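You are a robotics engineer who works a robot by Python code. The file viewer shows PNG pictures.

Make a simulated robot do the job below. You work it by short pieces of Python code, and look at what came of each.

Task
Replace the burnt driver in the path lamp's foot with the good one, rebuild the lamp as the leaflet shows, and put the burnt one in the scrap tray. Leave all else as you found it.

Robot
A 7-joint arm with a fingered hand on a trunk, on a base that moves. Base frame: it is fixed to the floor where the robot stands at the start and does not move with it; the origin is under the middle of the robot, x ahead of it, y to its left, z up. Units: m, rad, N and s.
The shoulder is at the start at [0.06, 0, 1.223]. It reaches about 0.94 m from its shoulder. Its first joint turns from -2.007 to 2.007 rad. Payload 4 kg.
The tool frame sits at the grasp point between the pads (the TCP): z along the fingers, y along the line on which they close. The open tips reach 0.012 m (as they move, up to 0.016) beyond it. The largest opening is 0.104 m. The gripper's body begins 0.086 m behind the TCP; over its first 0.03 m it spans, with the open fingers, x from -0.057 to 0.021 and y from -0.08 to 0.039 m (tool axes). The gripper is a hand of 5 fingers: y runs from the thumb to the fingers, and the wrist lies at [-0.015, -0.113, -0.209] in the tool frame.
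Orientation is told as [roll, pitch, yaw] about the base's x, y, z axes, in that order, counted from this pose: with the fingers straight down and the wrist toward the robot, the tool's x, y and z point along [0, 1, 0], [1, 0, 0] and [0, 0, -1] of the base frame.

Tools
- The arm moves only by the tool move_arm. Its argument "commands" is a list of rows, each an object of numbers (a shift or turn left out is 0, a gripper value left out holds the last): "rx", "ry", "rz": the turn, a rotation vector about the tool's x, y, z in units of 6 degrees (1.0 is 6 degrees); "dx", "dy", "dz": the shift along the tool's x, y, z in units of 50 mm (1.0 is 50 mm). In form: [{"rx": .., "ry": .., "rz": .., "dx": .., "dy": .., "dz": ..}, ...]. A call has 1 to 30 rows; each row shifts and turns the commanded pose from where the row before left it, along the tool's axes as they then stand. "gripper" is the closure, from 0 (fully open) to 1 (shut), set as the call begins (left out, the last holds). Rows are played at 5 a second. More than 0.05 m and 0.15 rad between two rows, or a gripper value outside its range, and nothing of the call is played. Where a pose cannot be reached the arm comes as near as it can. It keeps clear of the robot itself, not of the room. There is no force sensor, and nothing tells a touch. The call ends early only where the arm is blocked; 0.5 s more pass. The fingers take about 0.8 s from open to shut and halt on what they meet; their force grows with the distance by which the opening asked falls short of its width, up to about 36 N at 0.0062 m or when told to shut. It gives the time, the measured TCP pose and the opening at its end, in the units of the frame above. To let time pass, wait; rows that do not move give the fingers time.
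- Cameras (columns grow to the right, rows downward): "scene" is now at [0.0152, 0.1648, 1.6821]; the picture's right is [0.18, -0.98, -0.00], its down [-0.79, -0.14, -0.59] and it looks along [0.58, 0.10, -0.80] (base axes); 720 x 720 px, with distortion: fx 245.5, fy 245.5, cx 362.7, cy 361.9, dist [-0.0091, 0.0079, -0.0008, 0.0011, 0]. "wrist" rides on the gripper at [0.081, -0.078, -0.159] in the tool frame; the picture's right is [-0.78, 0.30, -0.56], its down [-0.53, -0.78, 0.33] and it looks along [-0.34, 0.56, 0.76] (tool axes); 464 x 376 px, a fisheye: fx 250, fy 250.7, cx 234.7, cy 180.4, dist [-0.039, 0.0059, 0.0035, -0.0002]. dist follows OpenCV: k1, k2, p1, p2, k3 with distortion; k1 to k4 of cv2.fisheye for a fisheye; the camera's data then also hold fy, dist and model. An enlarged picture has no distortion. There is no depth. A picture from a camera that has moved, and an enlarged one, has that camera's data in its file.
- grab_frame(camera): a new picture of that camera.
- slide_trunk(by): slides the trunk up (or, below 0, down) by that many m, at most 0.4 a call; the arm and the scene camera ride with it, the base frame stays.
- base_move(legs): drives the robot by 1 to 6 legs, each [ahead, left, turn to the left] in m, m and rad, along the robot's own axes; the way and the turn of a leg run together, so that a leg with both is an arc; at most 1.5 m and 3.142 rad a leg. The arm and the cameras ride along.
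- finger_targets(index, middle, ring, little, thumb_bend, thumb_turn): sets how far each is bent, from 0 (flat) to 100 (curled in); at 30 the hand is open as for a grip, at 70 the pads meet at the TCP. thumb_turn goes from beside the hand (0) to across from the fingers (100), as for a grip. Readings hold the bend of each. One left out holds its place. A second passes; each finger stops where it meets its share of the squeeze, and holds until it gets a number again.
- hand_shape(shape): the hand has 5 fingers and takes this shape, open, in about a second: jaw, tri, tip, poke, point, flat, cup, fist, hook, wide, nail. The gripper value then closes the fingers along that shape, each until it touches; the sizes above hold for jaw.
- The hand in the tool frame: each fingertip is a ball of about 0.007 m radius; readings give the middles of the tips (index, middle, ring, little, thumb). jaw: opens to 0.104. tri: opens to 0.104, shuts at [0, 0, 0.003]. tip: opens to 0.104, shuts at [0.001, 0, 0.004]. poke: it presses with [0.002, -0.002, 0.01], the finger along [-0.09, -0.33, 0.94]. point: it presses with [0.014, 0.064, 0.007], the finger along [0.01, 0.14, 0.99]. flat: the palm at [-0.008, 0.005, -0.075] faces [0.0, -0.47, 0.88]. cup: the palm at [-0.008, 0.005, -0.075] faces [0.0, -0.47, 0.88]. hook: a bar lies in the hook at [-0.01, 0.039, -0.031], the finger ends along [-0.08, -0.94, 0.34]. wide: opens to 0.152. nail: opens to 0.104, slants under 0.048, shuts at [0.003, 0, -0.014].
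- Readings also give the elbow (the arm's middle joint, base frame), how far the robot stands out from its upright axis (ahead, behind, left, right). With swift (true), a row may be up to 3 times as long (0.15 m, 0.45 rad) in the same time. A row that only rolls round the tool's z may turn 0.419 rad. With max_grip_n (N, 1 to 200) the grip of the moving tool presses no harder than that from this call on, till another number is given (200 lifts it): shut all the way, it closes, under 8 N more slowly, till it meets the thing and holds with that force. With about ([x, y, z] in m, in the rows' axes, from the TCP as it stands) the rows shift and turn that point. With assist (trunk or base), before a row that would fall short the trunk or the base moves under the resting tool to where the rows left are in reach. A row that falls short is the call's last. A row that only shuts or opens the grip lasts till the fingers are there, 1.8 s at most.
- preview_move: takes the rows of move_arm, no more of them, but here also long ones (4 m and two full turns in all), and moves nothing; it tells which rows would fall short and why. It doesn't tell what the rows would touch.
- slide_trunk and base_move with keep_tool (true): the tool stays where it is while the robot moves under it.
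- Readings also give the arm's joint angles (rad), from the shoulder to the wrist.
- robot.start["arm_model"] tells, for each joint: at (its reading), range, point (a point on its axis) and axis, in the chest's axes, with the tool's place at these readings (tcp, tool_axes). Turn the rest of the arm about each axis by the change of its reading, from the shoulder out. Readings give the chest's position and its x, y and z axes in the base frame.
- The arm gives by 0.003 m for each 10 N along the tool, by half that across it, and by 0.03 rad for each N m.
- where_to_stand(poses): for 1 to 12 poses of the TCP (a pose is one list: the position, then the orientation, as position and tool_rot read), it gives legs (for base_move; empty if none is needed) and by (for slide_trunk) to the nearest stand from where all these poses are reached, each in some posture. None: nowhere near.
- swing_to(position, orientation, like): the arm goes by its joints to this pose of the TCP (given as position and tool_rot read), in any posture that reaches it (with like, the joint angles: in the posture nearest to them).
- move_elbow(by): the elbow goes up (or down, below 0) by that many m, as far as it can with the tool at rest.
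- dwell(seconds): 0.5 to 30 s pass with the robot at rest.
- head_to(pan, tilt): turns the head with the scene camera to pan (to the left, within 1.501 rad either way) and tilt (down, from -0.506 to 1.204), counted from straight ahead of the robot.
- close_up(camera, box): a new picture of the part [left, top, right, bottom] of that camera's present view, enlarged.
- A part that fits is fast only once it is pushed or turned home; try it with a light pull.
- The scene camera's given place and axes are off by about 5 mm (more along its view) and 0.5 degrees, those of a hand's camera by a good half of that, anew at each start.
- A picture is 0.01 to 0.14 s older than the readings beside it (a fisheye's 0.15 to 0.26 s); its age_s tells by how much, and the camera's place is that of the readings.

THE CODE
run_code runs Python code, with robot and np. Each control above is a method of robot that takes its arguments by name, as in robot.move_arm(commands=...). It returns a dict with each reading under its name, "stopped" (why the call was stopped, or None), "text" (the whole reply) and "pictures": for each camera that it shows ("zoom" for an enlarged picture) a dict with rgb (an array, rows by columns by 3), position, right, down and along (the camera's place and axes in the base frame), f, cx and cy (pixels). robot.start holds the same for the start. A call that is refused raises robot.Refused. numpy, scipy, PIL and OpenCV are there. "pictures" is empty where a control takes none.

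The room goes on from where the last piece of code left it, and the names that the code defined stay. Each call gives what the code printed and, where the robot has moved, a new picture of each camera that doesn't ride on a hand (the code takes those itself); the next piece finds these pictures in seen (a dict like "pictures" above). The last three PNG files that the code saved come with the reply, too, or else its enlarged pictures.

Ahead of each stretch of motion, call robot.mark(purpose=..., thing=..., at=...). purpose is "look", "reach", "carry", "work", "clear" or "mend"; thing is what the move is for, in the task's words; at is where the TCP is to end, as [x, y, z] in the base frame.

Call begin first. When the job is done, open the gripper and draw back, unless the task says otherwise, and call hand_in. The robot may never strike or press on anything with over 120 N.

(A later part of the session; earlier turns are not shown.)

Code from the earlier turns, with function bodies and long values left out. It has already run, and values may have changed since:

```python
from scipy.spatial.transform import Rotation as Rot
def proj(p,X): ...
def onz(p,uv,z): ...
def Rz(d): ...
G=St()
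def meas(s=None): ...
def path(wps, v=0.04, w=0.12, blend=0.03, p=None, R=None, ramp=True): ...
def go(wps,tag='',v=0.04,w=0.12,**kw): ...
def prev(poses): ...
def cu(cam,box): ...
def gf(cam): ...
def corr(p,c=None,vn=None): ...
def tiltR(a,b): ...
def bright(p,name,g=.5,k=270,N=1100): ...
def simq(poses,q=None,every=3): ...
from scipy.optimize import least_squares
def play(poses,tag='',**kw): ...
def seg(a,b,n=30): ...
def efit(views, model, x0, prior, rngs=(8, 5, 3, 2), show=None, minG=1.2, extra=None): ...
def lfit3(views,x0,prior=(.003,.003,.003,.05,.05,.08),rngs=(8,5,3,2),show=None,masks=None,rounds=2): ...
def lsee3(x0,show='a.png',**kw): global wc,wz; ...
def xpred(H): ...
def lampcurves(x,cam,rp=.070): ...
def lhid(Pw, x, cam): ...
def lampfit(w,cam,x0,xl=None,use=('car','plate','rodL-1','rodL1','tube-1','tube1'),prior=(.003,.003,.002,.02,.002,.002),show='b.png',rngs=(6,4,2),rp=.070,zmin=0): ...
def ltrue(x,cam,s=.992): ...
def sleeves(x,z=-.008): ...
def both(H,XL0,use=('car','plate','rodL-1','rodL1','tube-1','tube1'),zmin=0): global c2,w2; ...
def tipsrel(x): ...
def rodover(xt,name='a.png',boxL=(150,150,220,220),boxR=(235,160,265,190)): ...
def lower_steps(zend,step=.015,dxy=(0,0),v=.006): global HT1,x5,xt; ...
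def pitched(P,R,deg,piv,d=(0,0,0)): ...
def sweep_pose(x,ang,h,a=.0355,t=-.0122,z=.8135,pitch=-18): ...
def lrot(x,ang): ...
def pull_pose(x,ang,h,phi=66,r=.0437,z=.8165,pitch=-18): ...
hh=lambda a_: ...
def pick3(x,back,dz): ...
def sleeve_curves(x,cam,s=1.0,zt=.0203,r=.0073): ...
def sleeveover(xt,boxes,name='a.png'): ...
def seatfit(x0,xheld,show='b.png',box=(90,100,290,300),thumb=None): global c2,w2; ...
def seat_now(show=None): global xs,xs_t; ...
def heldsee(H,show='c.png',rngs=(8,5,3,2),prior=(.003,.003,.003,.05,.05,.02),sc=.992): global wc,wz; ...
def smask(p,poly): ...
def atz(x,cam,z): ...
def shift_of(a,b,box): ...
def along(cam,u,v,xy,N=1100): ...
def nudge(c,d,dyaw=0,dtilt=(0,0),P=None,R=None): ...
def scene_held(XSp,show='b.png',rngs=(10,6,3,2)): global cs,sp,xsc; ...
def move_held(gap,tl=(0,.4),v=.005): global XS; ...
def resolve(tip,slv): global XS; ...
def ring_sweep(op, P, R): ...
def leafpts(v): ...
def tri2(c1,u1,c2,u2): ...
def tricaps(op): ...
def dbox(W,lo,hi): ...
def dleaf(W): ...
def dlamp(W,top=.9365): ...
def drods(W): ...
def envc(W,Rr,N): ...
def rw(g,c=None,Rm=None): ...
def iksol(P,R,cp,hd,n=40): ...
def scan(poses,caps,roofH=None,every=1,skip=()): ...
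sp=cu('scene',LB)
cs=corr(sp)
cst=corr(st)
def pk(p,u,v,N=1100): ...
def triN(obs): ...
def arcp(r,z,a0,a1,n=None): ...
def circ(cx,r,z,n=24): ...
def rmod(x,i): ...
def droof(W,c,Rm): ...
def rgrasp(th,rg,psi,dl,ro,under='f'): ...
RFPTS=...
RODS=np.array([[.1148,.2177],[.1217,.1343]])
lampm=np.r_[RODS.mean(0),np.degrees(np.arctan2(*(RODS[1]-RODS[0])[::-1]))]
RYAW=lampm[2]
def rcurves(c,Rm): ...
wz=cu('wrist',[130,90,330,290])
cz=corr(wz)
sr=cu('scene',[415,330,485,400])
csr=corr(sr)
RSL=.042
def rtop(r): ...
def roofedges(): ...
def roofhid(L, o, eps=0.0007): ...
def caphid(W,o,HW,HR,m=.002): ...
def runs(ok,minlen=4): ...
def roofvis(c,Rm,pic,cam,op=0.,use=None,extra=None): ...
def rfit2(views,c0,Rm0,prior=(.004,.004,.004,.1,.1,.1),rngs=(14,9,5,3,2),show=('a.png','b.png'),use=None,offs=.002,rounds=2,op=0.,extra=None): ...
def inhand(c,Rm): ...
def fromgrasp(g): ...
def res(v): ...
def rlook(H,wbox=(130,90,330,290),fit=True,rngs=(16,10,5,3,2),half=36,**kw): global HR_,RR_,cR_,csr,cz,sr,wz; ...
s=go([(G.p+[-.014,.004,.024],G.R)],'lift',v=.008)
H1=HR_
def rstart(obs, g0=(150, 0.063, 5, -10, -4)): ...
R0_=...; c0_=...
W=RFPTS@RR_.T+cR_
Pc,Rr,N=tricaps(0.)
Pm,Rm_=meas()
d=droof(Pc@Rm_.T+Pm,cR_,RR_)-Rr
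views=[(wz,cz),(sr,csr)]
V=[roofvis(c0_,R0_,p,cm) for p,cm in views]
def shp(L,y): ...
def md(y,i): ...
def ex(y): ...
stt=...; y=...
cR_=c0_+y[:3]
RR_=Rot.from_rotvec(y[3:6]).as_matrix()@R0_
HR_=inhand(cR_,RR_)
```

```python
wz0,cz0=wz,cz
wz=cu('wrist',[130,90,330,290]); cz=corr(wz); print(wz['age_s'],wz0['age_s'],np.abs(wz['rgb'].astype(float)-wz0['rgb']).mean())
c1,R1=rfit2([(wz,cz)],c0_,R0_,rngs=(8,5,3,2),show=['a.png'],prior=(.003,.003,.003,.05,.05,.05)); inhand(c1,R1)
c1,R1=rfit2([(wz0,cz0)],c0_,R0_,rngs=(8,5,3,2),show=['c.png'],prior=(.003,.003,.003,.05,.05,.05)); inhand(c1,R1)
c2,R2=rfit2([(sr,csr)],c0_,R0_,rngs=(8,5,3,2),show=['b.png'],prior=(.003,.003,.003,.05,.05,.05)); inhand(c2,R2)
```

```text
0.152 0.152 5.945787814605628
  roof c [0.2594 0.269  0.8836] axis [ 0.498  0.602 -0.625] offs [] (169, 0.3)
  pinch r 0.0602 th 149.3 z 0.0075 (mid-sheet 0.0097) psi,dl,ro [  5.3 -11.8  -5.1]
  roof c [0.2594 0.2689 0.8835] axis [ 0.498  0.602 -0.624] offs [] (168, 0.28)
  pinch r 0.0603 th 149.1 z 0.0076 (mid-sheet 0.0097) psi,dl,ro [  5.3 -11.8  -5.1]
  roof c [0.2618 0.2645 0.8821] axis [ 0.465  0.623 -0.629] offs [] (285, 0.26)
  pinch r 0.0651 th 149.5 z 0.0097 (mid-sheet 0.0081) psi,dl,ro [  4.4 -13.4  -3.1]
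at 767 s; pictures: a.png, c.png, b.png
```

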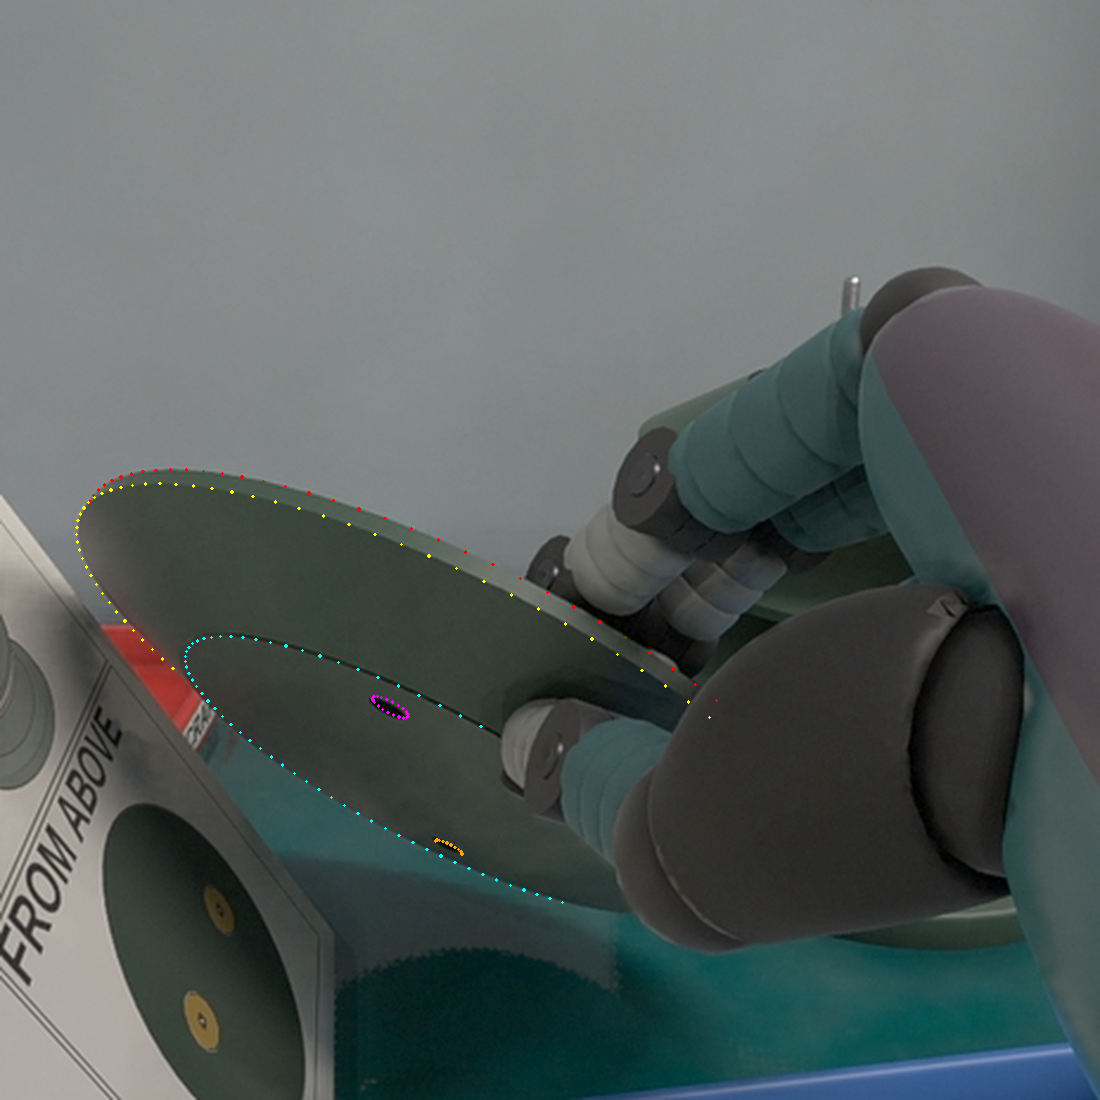

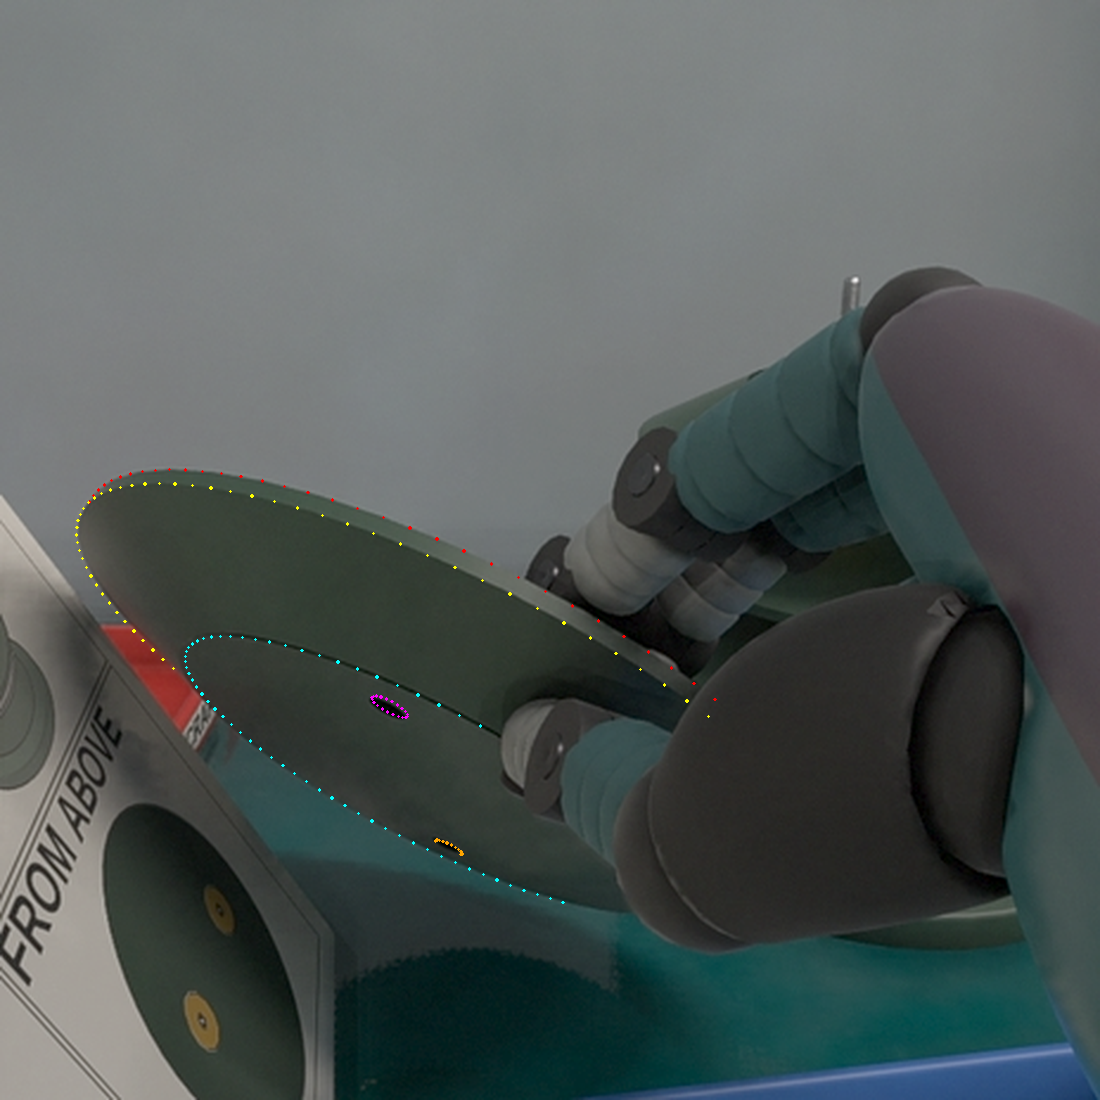

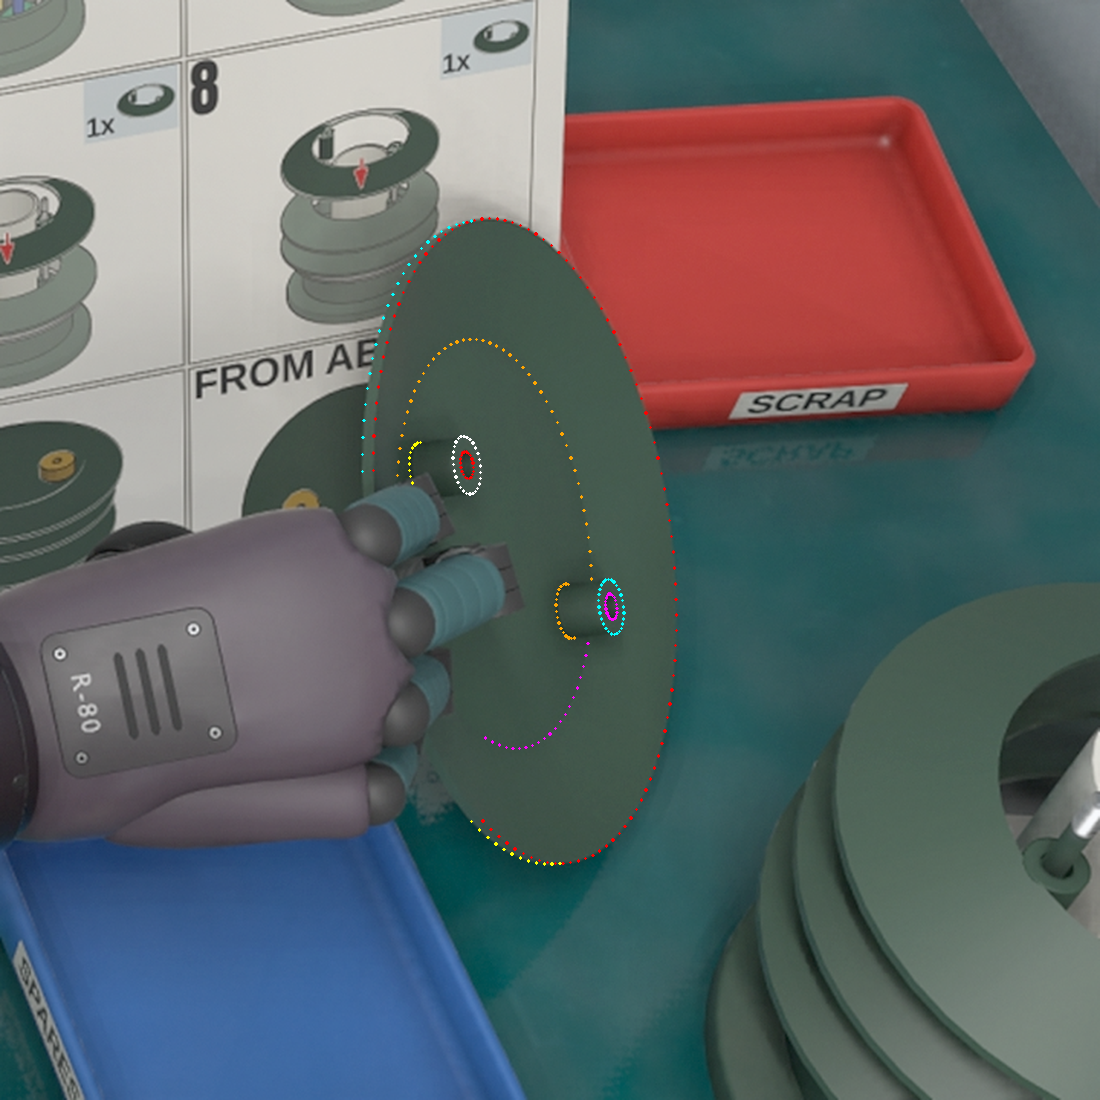

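```python
HR_=inhand(c1,R1)
def Hof(g): return (-g[0]@g[1],g[1].T)   # roof in the tool frame
gF=rgrasp(149.5,.061,2,6,0); HF=Hof(gF)
Pf,Rf=rw(gF,np.r_[lampm[:2]+[.005,.012],1.0],Rz(RYAW))
def zyx(R):
    M=np.c_[R[:,2],R[:,0],R[:,1]]  # x=fingers, z=tool y
    return Rot.from_matrix(M).as_euler('ZYX',degrees=True)
def fromzyx(e):
    M=Rot.from_euler('ZYX',e,degrees=True).as_matrix(); return np.c_[M[:,1],M[:,2],M[:,0]]
e0=zyx(G.R); e1=zyx(Rf); print(e0,e1,Pf)
if e1[2]<e0[2]-1 and abs(e1[2]-e0[2])>180: e1[2]+=360
from scipy.interpolate import PchipInterpolator
K=[(0,G.p,e0),(.18,[.215,.345,1.0],e0+[-6,0,0]+(e1-e0)*[0,0,.06]),(.45,[.18,.345,1.075],[e0[0]+(e1[0]-e0[0])*.5,e0[1]-4,e0[2]+(e1[2]-e0[2])*.5]),(.72,[.163,.305,1.06],[e0[0]+(e1[0]-e0[0])*.85,e0[1]+(e1[1]-e0[1])*.55,e0[2]+(e1[2]-e0[2])*.88]),(1,Pf,e1)]
fP=PchipInterpolator([k[0] for k in K],np.array([k[1] for k in K]),axis=0); fE=PchipInterpolator([k[0] for k in K],np.array([k[2] for k in K]),axis=0)
n=29; ts=np.arange(1,n+1)/n; ts=ts*.6+.4*(1-np.cos(np.pi*ts))/2
ps=[(fP(t),fromzyx(fE(t))) for t in ts]
print('max step',max(Rot.from_matrix(a[1].T@b[1]).magnitude() for a,b in zip(ps[:-1],ps[1:])),max(np.linalg.norm(a[0]-b[0]) for a,b in zip(ps[:-1],ps[1:])),'twist',np.round([p[1][2,0] for p in ps[::2]],2))
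scan(ps,tricaps(0.),HR_); scan(ps[8:],tricaps(0.),Hof(rgrasp(149.5,.061,2,16,0))); scan(ps[8:],tricaps(0.),Hof(rgrasp(149.5,.061,20,0,0))); q=simq(ps,every=2)
```

```text
pinch r 0.0603 th 149.1 z 0.0076 (mid-sheet 0.0097) psi,dl,ro [  5.3 -11.8  -5.1]
[-60.2039  32.5178  44.1274] [-117.9476  -23.9883 -179.3237] [0.1513 0.2458 1.008 ]
max step 0.23622811425141416 0.01557974666764822 twist [ 0.59  0.6   0.64  0.68  0.78  0.86  0.83  0.72  0.53  0.33  0.2   0.1
  0.04 -0.   -0.01]
{'lamp': (40.8, 'm1', 28), 'rods': (43.0, 'i2', 28), 'Rtable': (23.5, 'roof', 0), 'Rleaf': (8.4, 'roof', 0), 'Rspares': (35.2, 'roof', 0), 'Rscrap': (55.9, 'roof', 0), 'Rlamp': (25.8, 'roof', 8), 'Rrods': (42.5, 'roof', 28)}
{'lamp': (40.8, 'm1', 20), 'rods': (43.0, 'i2', 20), 'Rlamp': (15.4, 'roof', 10), 'Rrods': (4.4, 'roof', 9)}
{'lamp': (40.8, 'm1', 20), 'rods': (43.0, 'i2', 20), 'Rlamp': (12.8, 'roof', 0), 'Rrods': (21.3, 'roof', 7)}
0 [0.24  0.327 0.925] [-0.76  1.44 -0.49  1.49  1.96 -1.1   0.26] 0.0 elb [0.07 0.69 1.26] wr [0.19 0.56 0.96]
2 [0.231 0.335 0.952] [-0.78  1.36 -0.49  1.55  1.99 -1.12  0.25] 0.0 elb [0.06 0.69 1.29] wr [0.19 0.57 0.99]
4 [0.222 0.343 0.981] [-0.79  1.27 -0.48  1.59  2.04 -1.16  0.22] 0.0 elb [0.05 0.69 1.32] wr [0.19 0.58 1.02]
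6 [0.212 0.345 1.007] [-0.78  1.19 -0.47  1.59  2.13 -1.21  0.21] 0.0 elb [0.04 0.68 1.35] wr [0.2  0.58 1.05]
8 [0.201 0.345 1.035] [-0.73  1.11 -0.45  1.52  2.3  -1.31  0.25] 0.0 elb [0.04 0.67 1.37] wr [0.23 0.57 1.1 ]
10 [0.19  0.345 1.061] [-0.66  1.04 -0.45  1.42  2.53 -1.42  0.4 ] 0.0 elb [0.03 0.64 1.39] wr [0.27 0.55 1.15]
12 [0.181 0.345 1.075] [-0.61  0.99 -0.48  1.35  2.74 -1.45  0.65] 0.0 elb [0.03 0.62 1.41] wr [0.29 0.52 1.2 ]
14 [0.175 0.341 1.074] [-0.58  0.97 -0.5   1.34  2.86 -1.4   0.95] 0.0 elb [0.03 0.61 1.41] wr [0.29 0.5  1.21]
16 [0.169 0.327 1.069] [-0.58  0.98 -0.53  1.37  2.86 -1.29  1.35] 0.0 elb [0.03 0.62 1.41] wr [0.28 0.49 1.21]
18 [0.165 0.311 1.063] [-0.64  1.05 -0.64  1.39  2.86 -1.19  1.65] 0.0 elb [0.04 0.64 1.39] wr [0.27 0.49 1.18]
20 [0.161 0.297 1.055] [-0.68  1.14 -0.71  1.38  2.84 -1.15  1.83] 0.0 elb [0.05 0.65 1.36] wr [0.27 0.48 1.15]
22 [0.158 0.283 1.044] [-0.69  1.24 -0.77  1.35  2.82 -1.13  1.97] 0.0 elb [0.06 0.66 1.33] wr [0.27 0.48 1.12]
24 [0.155 0.269 1.032] [-0.69  1.35 -0.81  1.31  2.81 -1.13  2.08] 0.0 elb [0.07 0.66 1.29] wr [0.27 0.47 1.09]
26 [0.153 0.257 1.019] [-0.68  1.44 -0.84  1.26  2.8  -1.15  2.15] 0.0 elb [0.08 0.66 1.26] wr [0.27 0.46 1.05]
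28 [0.151 0.246 1.008] [-0.65  1.52 -0.86  1.21  2.78 -1.18  2.18] 0.0 elb [0.08 0.65 1.23] wr [0.27 0.45 1.03]
at 767 s; pictures: none, as the robot has not moved
```

```python
def mkflip(K,dmax=.135,vmax=.02):
    fP=PchipInterpolator([k[0] for k in K],np.array([k[1] for k in K]),axis=0); fE=PchipInterpolator([k[0] for k in K],np.array([k[2] for k in K]),axis=0)
    tt=np.linspace(0,1,400); Ps=fP(tt); Rs=[fromzyx(e) for e in fE(tt)]
    ds=np.array([np.hypot(np.linalg.norm(Ps[i+1]-Ps[i])/vmax,Rot.from_matrix(Rs[i].T@Rs[i+1]).magnitude()/dmax) for i in range(399)]); S=np.r_[0,np.cumsum(ds)]
    n=int(np.ceil(S[-1]))+2; w=np.ones(n); w[[0,-1]]=.35; w[[1,-2]]=.7; u=np.cumsum(w)/w.sum()*S[-1]
    return [(fP(t),fromzyx(fE(t))) for t in np.interp(u,S,tt)]
K=[(0,G.p,e0),(.2,[.215,.36,1.0],[-64,30,55]),(.45,[.185,.365,1.07],[-78,22,112]),(.72,[.165,.32,1.06],[-100,-2,163]),(1,Pf,e1)]
ps=mkflip(K,.148,.03); print(len(ps))
print('max step',max(Rot.from_matrix(a[1].T@b[1]).magnitude() for a,b in zip(ps[:-1],ps[1:])),max(np.linalg.norm(a[0]-b[0]) for a,b in zip(ps[:-1],ps[1:])),'twist',np.round([p[1][2,0] for p in ps[::2]],2))
scan(ps,tricaps(0.),HR_); scan(ps[8:],tricaps(0.),Hof(rgrasp(149.5,.061,2,16,0))); scan(ps[4:],tricaps(0.),Hof(rgrasp(149.5,.061,20,0,0))); q=simq(ps,every=2); prev(ps)
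```

```text
27
max step 0.14472675558137496 0.027194276559645427 twist [ 0.59  0.63  0.72  0.82  0.89  0.9   0.86  0.78  0.65  0.48  0.29  0.13
  0.01 -0.01]
{'lamp': (40.8, 'm1', 26), 'rods': (43.0, 'i2', 26), 'Rtable': (20.2, 'roof', 0), 'Rleaf': (5.4, 'roof', 0), 'Rspares': (32.2, 'roof', 0), 'Rscrap': (53.0, 'roof', 0), 'Rlamp': (34.5, 'roof', 0), 'Rrods': (42.5, 'roof', 26)}
{'lamp': (40.8, 'm1', 18), 'rods': (43.0, 'i2', 18), 'Rlamp': (26.5, 'roof', 12), 'Rrods': (9.8, 'roof', 11)}
{'lamp': (40.8, 'm1', 22), 'rods': (43.0, 'i2', 22), 'Rlamp': (10.4, 'roof', 0), 'Rrods': (37.1, 'roof', 22)}
0 [0.241 0.328 0.921] [-0.76  1.45 -0.49  1.48  1.96 -1.1   0.27] 0.0 elb [0.07 0.69 1.26] wr [0.19 0.56 0.96]
2 [0.228 0.348 0.962] [-0.81  1.33 -0.48  1.57  2.01 -1.14  0.27] 0.0 elb [0.05 0.7  1.3 ] wr [0.19 0.58 1.  ]
4 [0.213 0.36  1.004] [-0.82  1.22 -0.47  1.6   2.12 -1.22  0.29] 0.0 elb [0.04 0.7  1.34] wr [0.2  0.59 1.04]
6 [0.204 0.363 1.031] [-0.8   1.13 -0.47  1.57  2.25 -1.27  0.36] 0.0 elb [0.03 0.69 1.36] wr [0.22 0.6  1.08]
8 [0.197 0.364 1.05 ] [-0.77  1.07 -0.47  1.54  2.38 -1.31  0.46] 0.0 elb [0.03 0.67 1.39] wr [0.23 0.59 1.12]
10 [0.191 0.365 1.063] [-0.75  1.01 -0.48  1.51  2.51 -1.33  0.6 ] 0.0 elb [0.02 0.66 1.4 ] wr [0.25 0.58 1.15]
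12 [0.185 0.365 1.07 ] [-0.73  0.97 -0.5   1.49  2.62 -1.31  0.77] 0.0 elb [0.02 0.66 1.41] wr [0.25 0.57 1.17]
14 [0.18  0.361 1.069] [-0.73  0.96 -0.53  1.49  2.71 -1.26  0.98] 0.0 elb [0.01 0.66 1.42] wr [0.26 0.56 1.18]
16 [0.175 0.352 1.068] [-0.74  0.98 -0.59  1.5   2.77 -1.18  1.22] 0.0 elb [0.01 0.66 1.41] wr [0.25 0.54 1.19]
18 [0.17  0.338 1.065] [-0.77  1.02 -0.67  1.51  2.81 -1.1   1.46] 0.0 elb [0.02 0.67 1.4 ] wr [0.25 0.53 1.18]
20 [0.165 0.32  1.06 ] [-0.8   1.11 -0.76  1.5   2.83 -1.04  1.7 ] 0.0 elb [0.03 0.69 1.37] wr [0.25 0.52 1.16]
22 [0.159 0.295 1.047] [-0.8   1.26 -0.84  1.45  2.84 -1.03  1.93] 0.0 elb [0.05 0.69 1.32] wr [0.25 0.5  1.12]
24 [0.154 0.264 1.023] [-0.74  1.45 -0.9   1.32  2.85 -1.09  2.1 ] 0.0 elb [0.07 0.68 1.26] wr [0.27 0.47 1.06]
26 [0.151 0.246 1.008] [-0.68  1.55 -0.91  1.21  2.85 -1.16  2.14] 0.0 elb [0.08 0.66 1.22] wr [0.27 0.45 1.03]
every row is in reach
fingertips at the last pose, as now bent (base frame): [[0.7, 0.028, 1.006], [0.717, 0.034, 1.006], [0.714, 0.103, 0.988], [0.724, 0.111, 0.987], [0.707, 0.037, 1.017]]
at 767 s; pictures: scene
```

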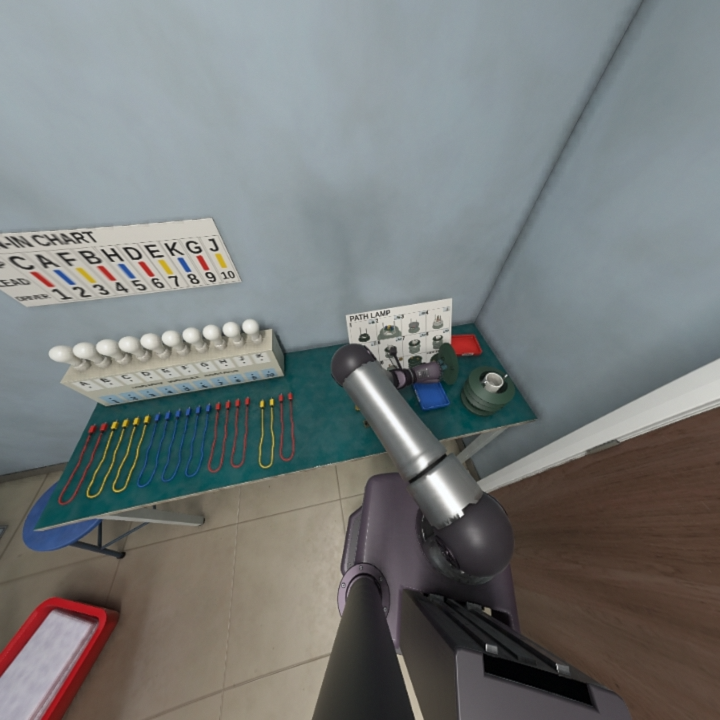

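```python
Pf2=Pf+[.002,.008,.018]
K=[(0,G.p,e0),(.2,[.212,.365,1.0],[-64,30,55]),(.45,[.185,.37,1.075],[-78,22,112]),(.72,[.167,.33,1.075],[-100,-2,163]),(1,Pf2,e1)]
ps=mkflip(K,.135,.027); print(len(ps))
scan(ps,tricaps(0.),HR_); scan(ps[8:],tricaps(0.),Hof(rgrasp(149.5,.061,2,20,0)))
assert len(ps)<=30
s=play(ps,'flip'); print(s['fingertips'],s['bend'])
rlook(HF,fit=False)
```

```text
30
{'lamp': (59.9, 'm1', 29), 'rods': (58.6, 'i2', 29), 'Rtable': (18.9, 'roof', 0), 'Rleaf': (4.7, 'roof', 0), 'Rspares': (31.1, 'roof', 0), 'Rscrap': (52.1, 'roof', 0), 'Rlamp': (34.5, 'roof', 0)}
{'lamp': (59.9, 'm1', 21), 'rods': (58.6, 'i2', 21), 'Rlamp': (38.5, 'roof', 15), 'Rrods': (18.7, 'roof', 14)}
flip t 774.6 stop None pos [0.1542 0.2543 1.0286] err mm [1.  0.5 2.6] rot [0.15 0.16 0.09] open 0.0 q [-0.54  1.36 -0.58  1.24  2.47 -1.27  2.34] elb [0.08 0.61 1.3 ]
[[0.0084, 0.0029, 0.0024], [-0.0092, 0.0041, 0.0028], [-0.0247, -0.0052, -0.0651], [-0.0369, -0.0059, -0.0703], [-0.0006, -0.0078, 0.0016]] [71.0, 71.0, 100.0, 100.0, 69.0, 100.0]
at 775 s; pictures: scene, a.png, b.png
```

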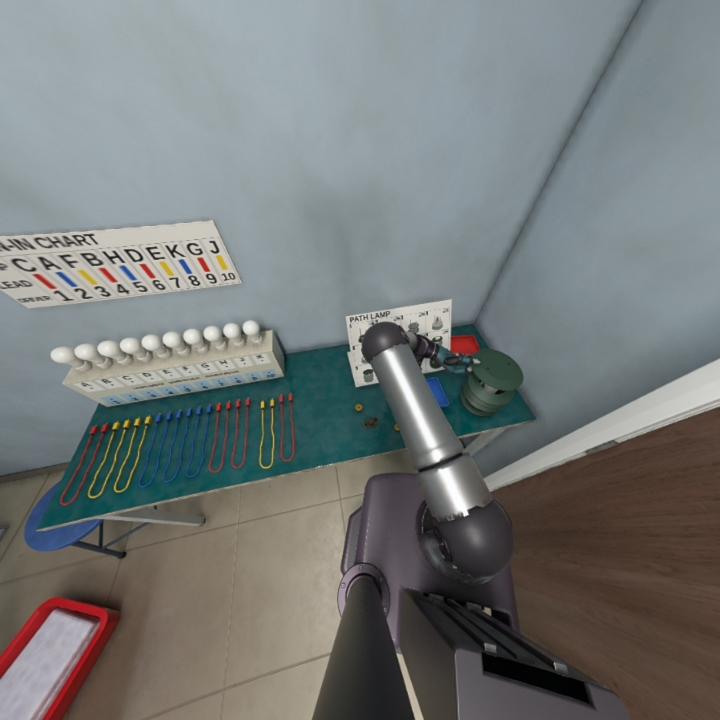

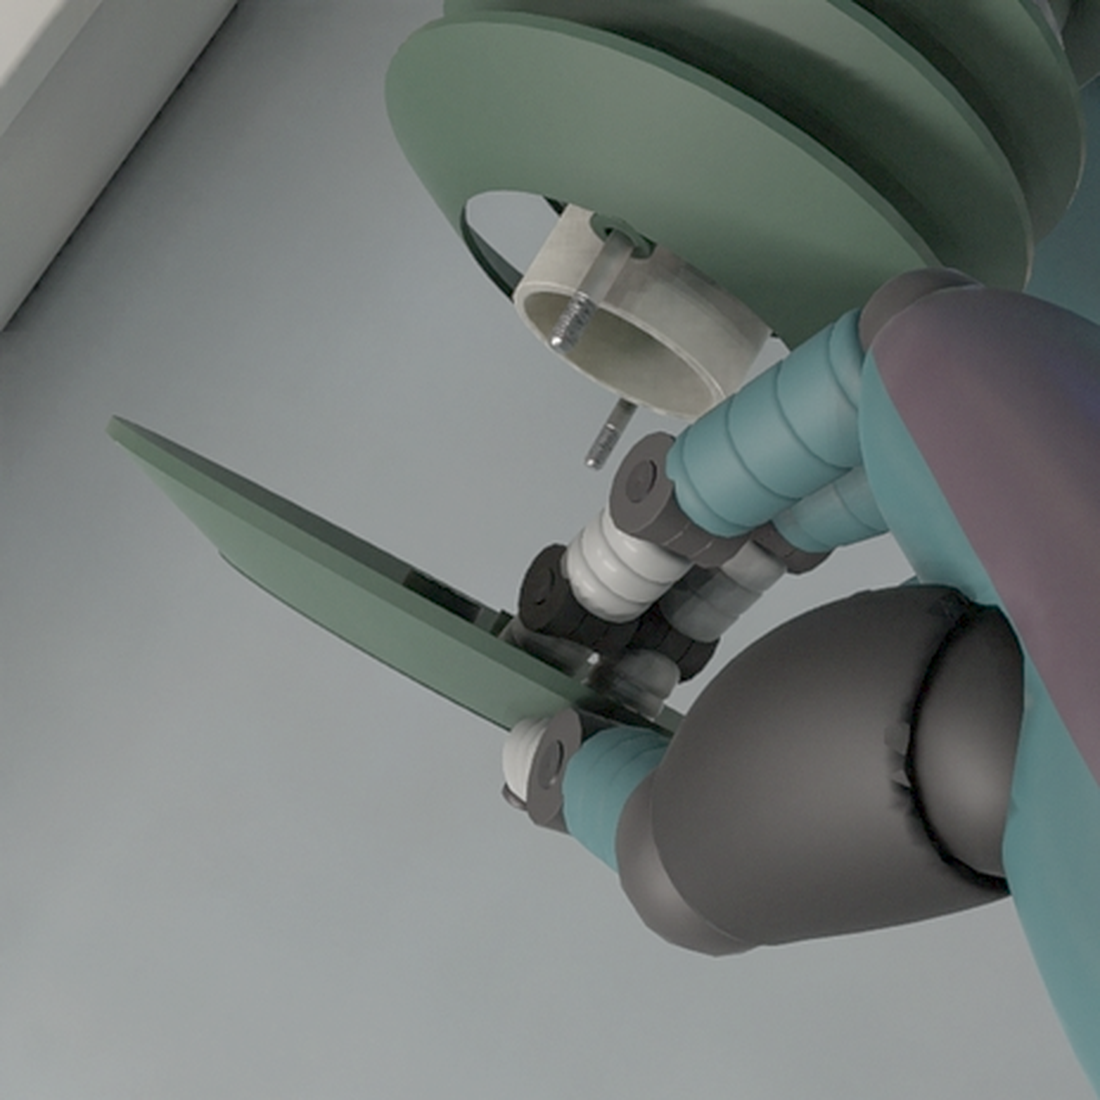

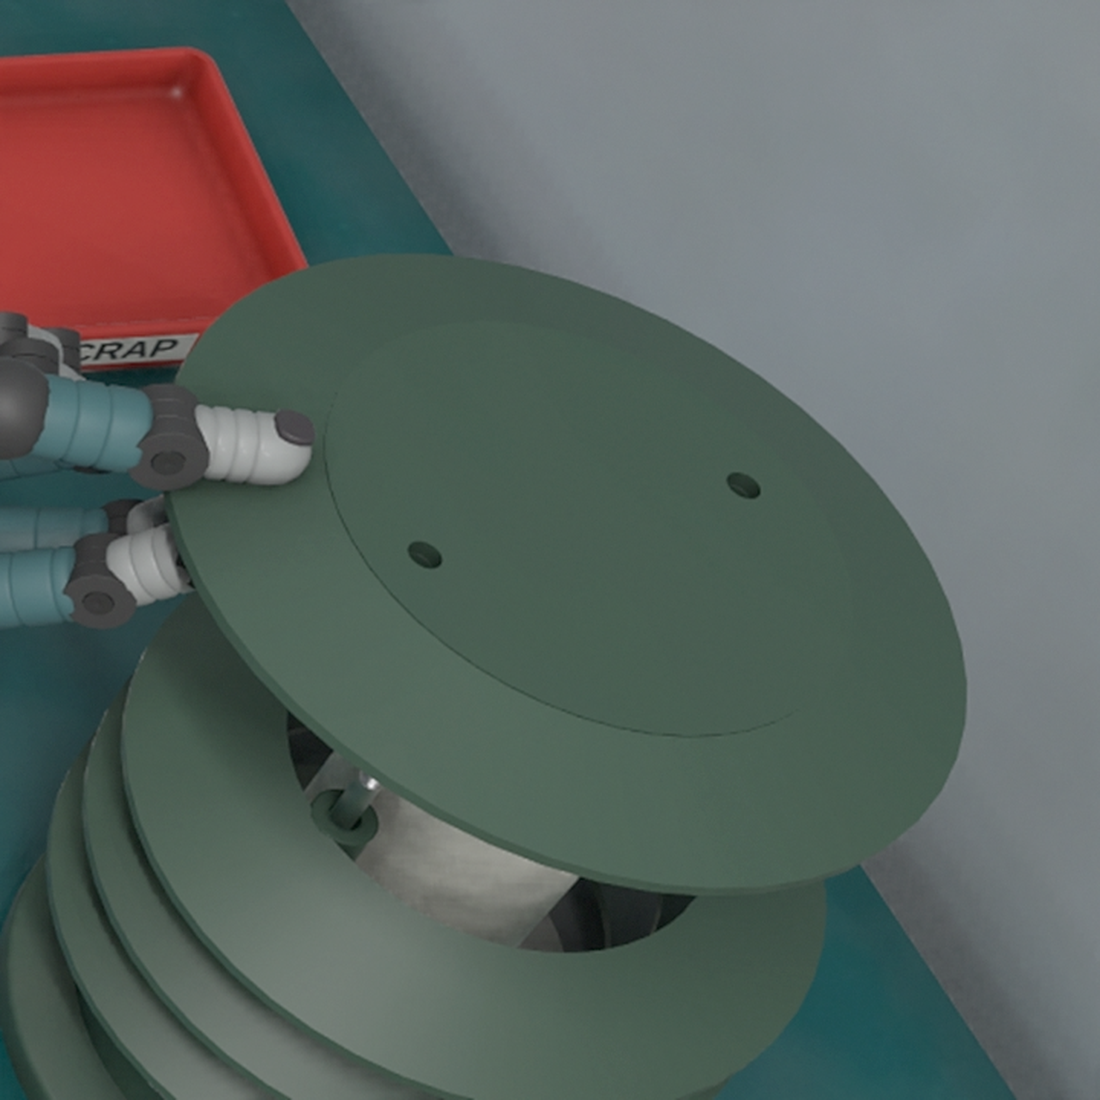

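```python
# reference fit of the louvre rims in the scene picture taken before the roof came over (same stand)
def arcw(c,r,z,a0,a1): return arcp(r,z,a0,a1)+[c[0],c[1],0]
LZ=[.9163,.888,.8595]
def lampscene(y): return [arcw(y[2*k:2*k+2],.0798,LZ[k],a0,a1) for k,(a0,a1) in enumerate(((75,195),(90,190),(90,190)))]+[arcw(y[0:2],.0483,.9362,110,195)]
yl,stt=efit([(sp,cs)],lambda y,i:lampscene(y),np.tile(lampm[:2],3),[.003]*6,rngs=(5,3,2),show=['c.png']); print(yl,stt)
YL=yl
ROFF=[onz(cs,pk(sp,515,361),.9645),onz(cs,pk(sp,866,260),.9645)]; print(ROFF,RODS, np.array(cs['position'])-cst['position'])
def rodedges(cam,z0=(.940,.950),dz=0):
    o=np.array(cam['position']); L=[]
    for q,zz in zip(RODS,z0):
        d=q-o[:2]; n=np.array([d[1],-d[0]])/np.linalg.norm(d)
        for sg in(-1,1): L.append(seg(np.r_[q+sg*.0026*n,zz],np.r_[q+sg*.0026*n,.9625],14))
        L.append(seg(np.r_[q-.0012*n,.9646],np.r_[q+.0012*n,.9646],5))
    return L
def rjoint(views,c0,Rm0,rngs=(10,6,3,2),show=('a.png','b.png'),rods=None,rounds=2,prior=(.004,.004,.004,.08,.08,.08)):
    # view 0 wrist, view 1 scene; result is the roof in the rods' frame
    c,Rm=np.array(c0),Rm0; of=np.zeros(5); (pw,cw_),(ps_,cs_)=views
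    for k in range(rounds):
        V=[roofvis(c+of[:3],Rm,pw,cw_,use=('lo','up','top','tip')),roofvis(c,Rm,ps_,cs_,use=('lo','up','top','th'))]
        Pm,Rm_=meas(pw['s']); Pc,Rr,N=tricaps(0.); HW=(Pc@Rm_.T+Pm); kk=N!='cam'
        def vis(L,cam,mn=3):
            o=np.array(cam['position']); ok=~roofhid((L-c)@Rm,(o-c)@Rm)&~caphid(L,o,HW[kk],Rr[kk],.001)&~roofhid((L+[0,0,.001]-c)@Rm,(o-c)@Rm)
            return [L[r] for r in runs(np.r_[ok,False],mn)]
        LV=[sum([vis(L,cw_) for L in (rods or rodedges(cw_))],[]),sum([vis(L,cs_) for L in lampscene(YL)],[])]
        def md(y,i):
            Q=Rot.from_rotvec(y[3:6]).as_matrix()@Rm; d=y[6:9] if i==0 else cs_['right']*y[9]+cs_['down']*y[10]
            return [L@Q.T+c+y[:3]+d for L in V[i]]+[L+d for L in LV[i]]
        y,stt=efit(views,md,np.r_[np.zeros(6),of],list(prior)+[.0015]*3+[.002]*2,rngs=rngs if k==0 else (4,3,2),show=list(show) if k==rounds-1 else None)
        c=c+y[:3]; Rm=Rot.from_rotvec(y[3:6]).as_matrix()@Rm; of=y[6:]
    rstat(c,Rm); print('   offs',(of*1e3).round(1),stt); return c,Rm,of
def rstat(c,Rm):
    n=Rm[:,2]; print('  roof',c.round(4),'tilt rx,ry',np.degrees([-n[1],n[0]]).round(1),'yaw %.2f (rods %.2f)'%(np.degrees(np.arctan2(Rm[1,0],Rm[0,0])),RYAW),'sleeve-rod mm',[((c+Rm@[sg*RSL,0,-.002]-np.r_[q,.9645])*1e3).round(1) for sg,q in zip((-1,1),RODS)])
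c0_,R0_=rstart([(csr,sr,425,554,[-RSL,0,.0135]),(csr,sr,743,485,[RSL,0,.0135]),(cz,wz,443,590,[-RSL,0,-.002])],g0=(150,.062,2,6,0))
cR_,RR_,of_=rjoint([(wz,cz),(sr,csr)],c0_,R0_); HR_=inhand(cR_+of_[:3],RR_)
```

```text
[0.1187 0.1749 0.119  0.1746 0.1196 0.1743] (131, 0.22)
[array([0.115 , 0.2179, 0.9645]), array([0.1219, 0.1341, 0.9645])] [[0.1148 0.2177]
 [0.1217 0.1343]] [0. 0. 0.]
[151.8859   0.0626   6.6379   8.7463   5.4812] [-0.  -0.6  0.1 -0.1 -0.1 -1.3  0.4  0.2  0.5  1.1]
  roof [0.1272 0.1956 1.0173] tilt rx,ry [5.4 0.8] yaw -85.38 (rods -85.27) sleeve-rod mm [array([ 9. , 19.7, 54.8]), array([ 8.9, 19.8, 46.9])]
   offs [ 0.9  5.9  0.7 -0.1 -0.1] (491, 0.29)
  pinch r 0.0587 th 149.1 z 0.0088 (mid-sheet 0.0102) psi,dl,ro [ 2.8 10.3  3.1]
at 775 s; pictures: c.png, a.png, b.png
```

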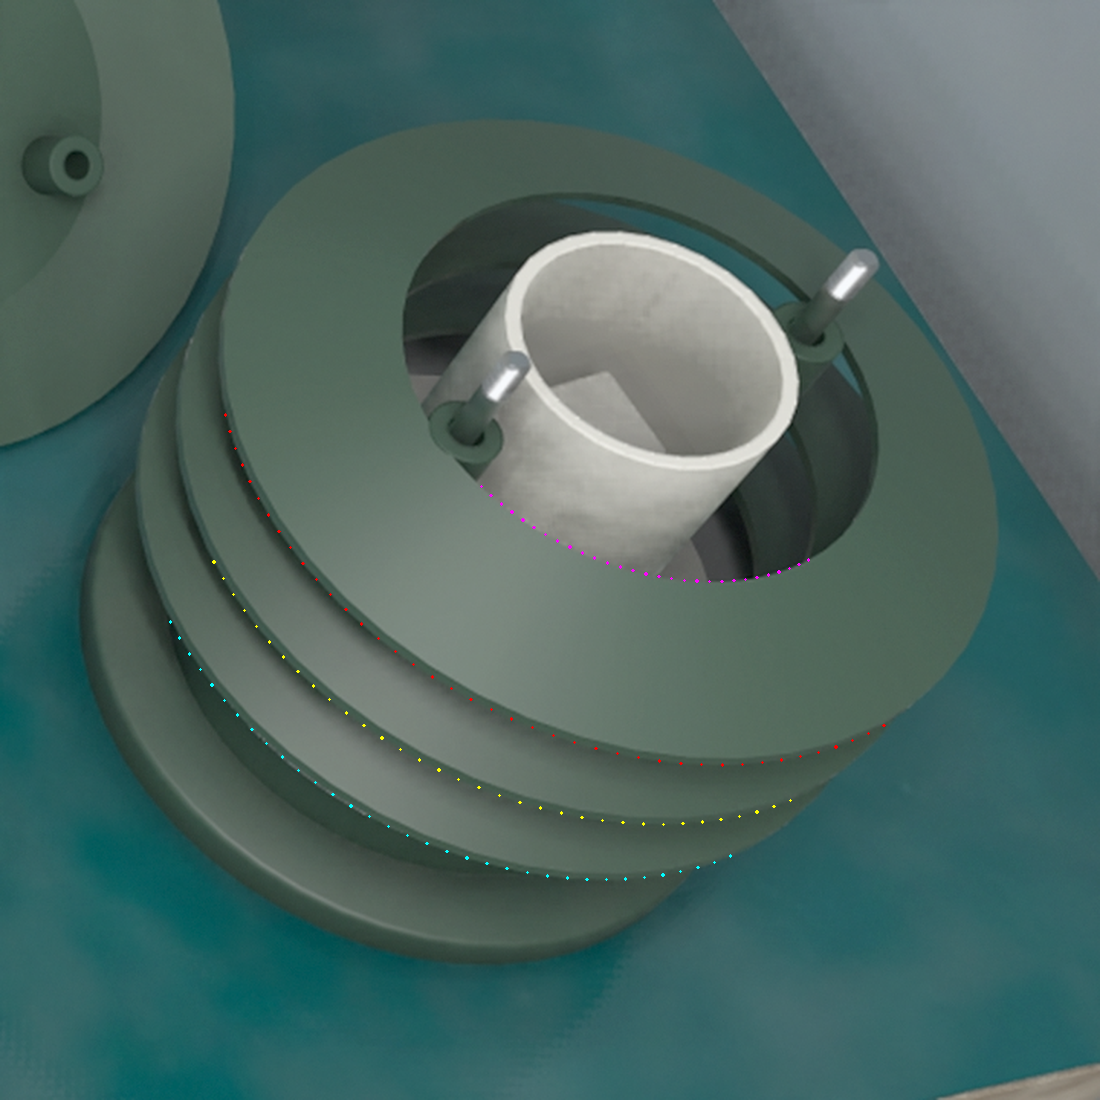

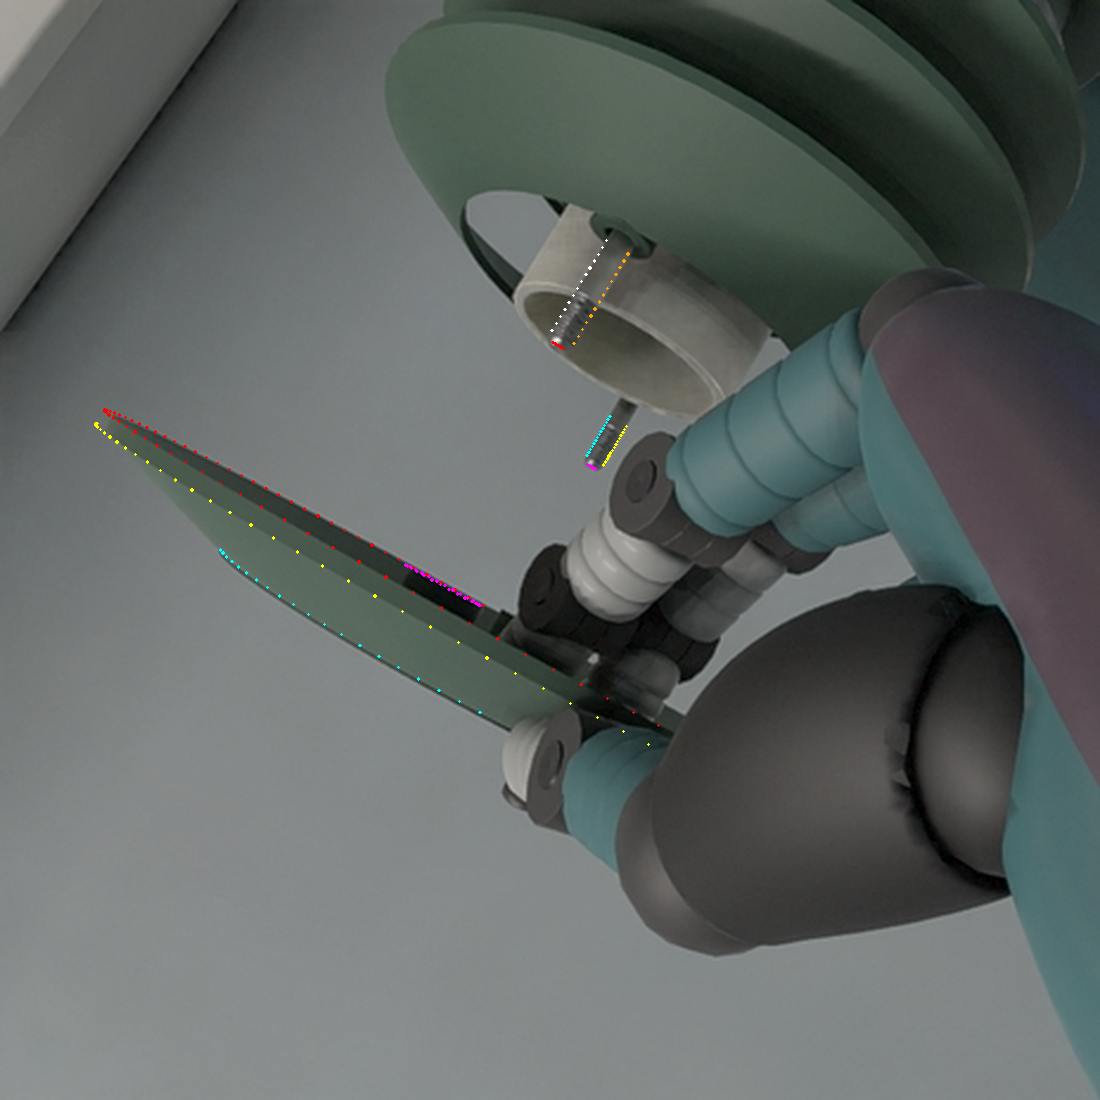

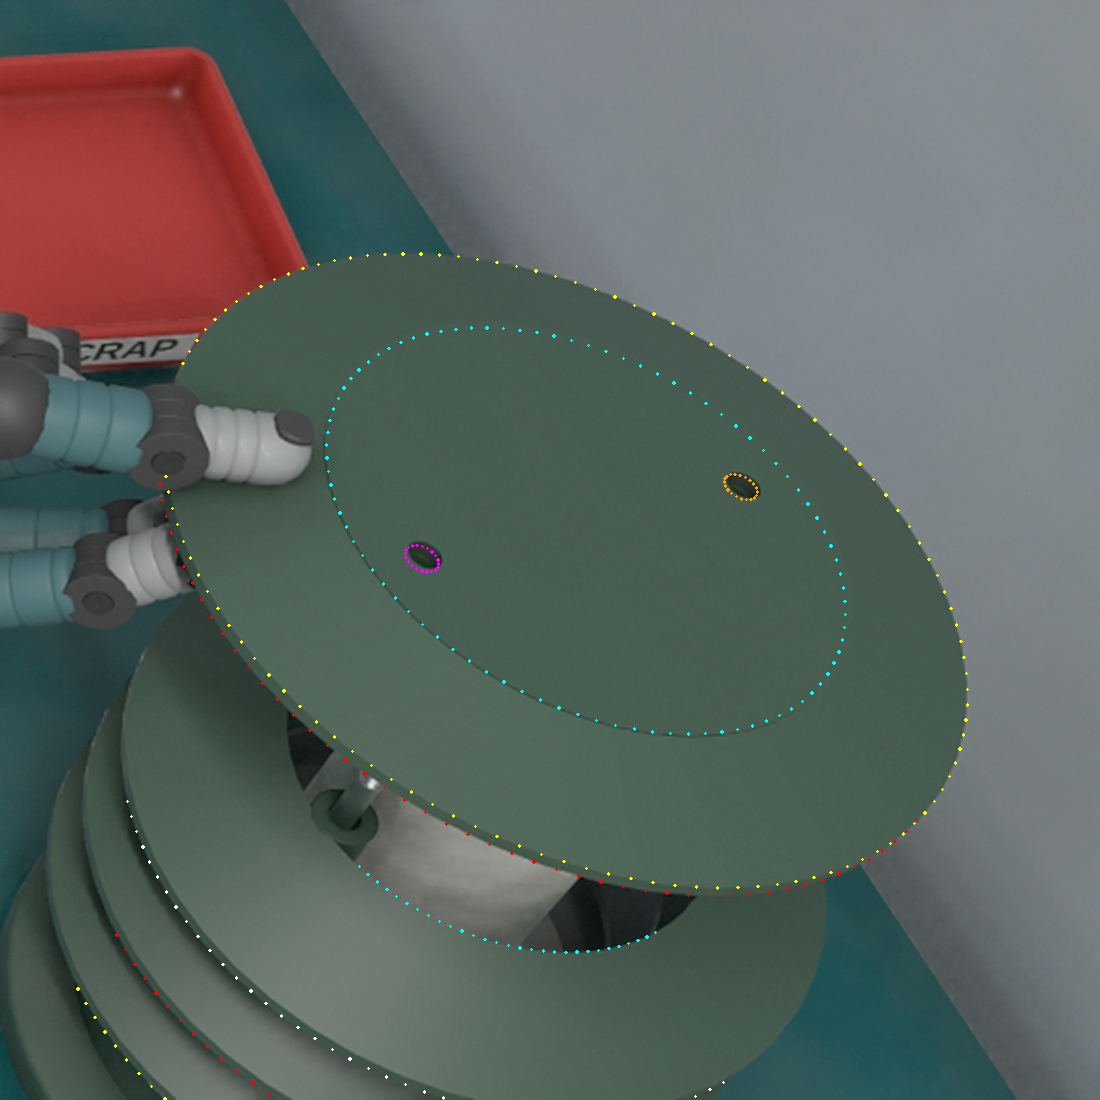

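```python
RR=.0853
def roofedges():
    E={}
    E['lo']=arcp(RR,0,0,357); E['up']=arcp(RR,.003,0,357); E['top']=arcp(.055,.0134,0,356,89); E['in']=arcp(.0547,.010,0,356,89)
    for sg,n in((-1,'a'),(1,'b')):
        E['tip'+n]=circ(sg*RSL,.0075,-.002,28); E['hole'+n]=circ(sg*RSL,.0035,-.002,20); E['th'+n]=circ(sg*RSL,.0034,.0137,20); E['base'+n]=circ(sg*RSL,.0075,.010,28)
    return E
RE=roofedges()
def silh(c,Rm,cam):
    # upright silhouette edges (roof frame): rim end and the near sleeve's sides
    o=(np.array(cam['position'])-c)@Rm; out=[]
    for cx,r,z0,z1,sgs in((0,RR,.0004,.0026,(-1,1)),(-RSL,.0075,-.0016,.0008,(-1,1))):
        d=o[:2]-[cx,0]; D=np.linalg.norm(d); a0=np.arctan2(d[1],d[0])
        for sg in sgs:
            a=a0+sg*np.arccos(r/D); p=np.array([cx+r*np.cos(a),r*np.sin(a)]); out.append(seg(np.r_[p,z0],np.r_[p,z1],6))
    return out
def rjoint(views,c0,Rm0,rngs=(10,6,3,2),show=('a.png','b.png'),rods=None,rounds=2,prior=(.004,.004,.004,.08,.08,.08)):
    c,Rm=np.array(c0),Rm0; of=np.zeros(4); (pw,cw_),(ps_,cs_)=views
    for k in range(rounds):
        V=[roofvis(c,Rm,pw,cw_,use=('lo','up','top','tip')),roofvis(c,Rm,ps_,cs_,use=('lo','up','top','th'))]
        Pm,Rm_=meas(pw['s']); Pc,Rr,N=tricaps(0.); HW=(Pc@Rm_.T+Pm); kk=N!='cam'
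        V[0]+=[L for L in silh(c,Rm,cw_) if not caphid(L@Rm.T+c,np.array(cw_['position']),HW[kk],Rr[kk],.001).any()]
        def vis(L,cam,mn=3):
            o=np.array(cam['position']); ok=~roofhid((L-c)@Rm,(o-c)@Rm)&~caphid(L,o,HW[kk],Rr[kk],.001)&~roofhid((L+[0,0,.001]-c)@Rm,(o-c)@Rm)
            return [L[r] for r in runs(np.r_[ok,False],mn)]
        LV=[sum([vis(L,cw_) for L in (rods or rodedges(cw_))],[]),sum([vis(L,cs_) for L in lampscene(YL)],[])]
        def md(y,i):
            Q=Rot.from_rotvec(y[3:6]).as_matrix()@Rm; cm=views[i][1]; d=cm['right']*y[6+2*i]+cm['down']*y[7+2*i]
            return [L@Q.T+c+y[:3]+d for L in V[i]]+[L+d for L in LV[i]]
        y,stt=efit(views,md,np.r_[np.zeros(6),of],list(prior)+[.0015]*2+[.002]*2,rngs=rngs if k==0 else (4,3,2),show=list(show) if k==rounds-1 else None)
        c=c+y[:3]; Rm=Rot.from_rotvec(y[3:6]).as_matrix()@Rm; of=y[6:]
    rstat(c,Rm); print('   offs',(of*1e3).round(1),stt); return c,Rm,of
cR_,RR_,of_=rjoint([(wz,cz),(sr,csr)],cR_,RR_); HR_=inhand(cR_,RR_)
def rtarget(c,Rm,z,rx=1.5,ry=0,d=(0,0),dyaw=0):
    # commanded tool pose that puts the sleeves' tips over the rods, their middle at height z
    Rt=tiltR(np.radians(rx),np.radians(ry))@Rz(RYAW+dyaw); ct=np.r_[lampm[:2]+d,z]-Rt@[0,0,-.002]; Q=Rt@Rm.T
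    return ct+Q@(G.p-c),Q@G.R
P1,R1=rtarget(cR_,RR_,.9645+.013); print(P1-G.p,Rot.from_matrix(R1@G.R.T).as_rotvec(degrees=True))
ps=path([(P1,R1)],v=.01,w=.03); HC=((cR_-G.p)@G.R,G.R.T@RR_); scan(ps,tricaps(0.),HC)
for dz in (.012,.018,.022,.026,.03,.035): print(dz,'rim z',round(.9795-dz,4),envc(tricaps(0.)[0]@R1.T+P1-[0,0,dz],*tricaps(0.)[1:])['lamp'])
```

```text
roof [0.127  0.1961 1.0181] tilt rx,ry [5.4 0.7] yaw -85.82 (rods -85.27) sleeve-rod mm [array([ 9.1, 20.3, 55.6]), array([ 8.3, 20.3, 47.6])]
   offs [ 0.1 -0.3  0.   0.1] (540, 0.26)
  pinch r 0.0640 th 150.8 z 0.0083 (mid-sheet 0.0085) psi,dl,ro [ 3.9 10.4  2.7]
[-0.0094 -0.0195 -0.0422] [-3.8914 -0.7605  0.5272]
{'leaf': (56.9, 'wrist', 5), 'lamp': (10.3, 'i1', 5), 'rods': (17.9, 'itip', 5), 'Rlamp': (32.0, 'roof', 5), 'Rrods': (9.4, 'roof', 5)}
0.012 rim z 0.9675 (1.1, np.str_('i1'))
0.018 rim z 0.9615 (-3.4, np.str_('i1'))
0.022 rim z 0.9575 (-5.8, np.str_('i1'))
0.026 rim z 0.9535 (-6.9, np.str_('i2'))
0.03 rim z 0.9495 (-9.0, np.str_('i2'))
0.035 rim z 0.9445 (-11.6, np.str_('i2'))
at 775 s; pictures: a.png, b.png
```

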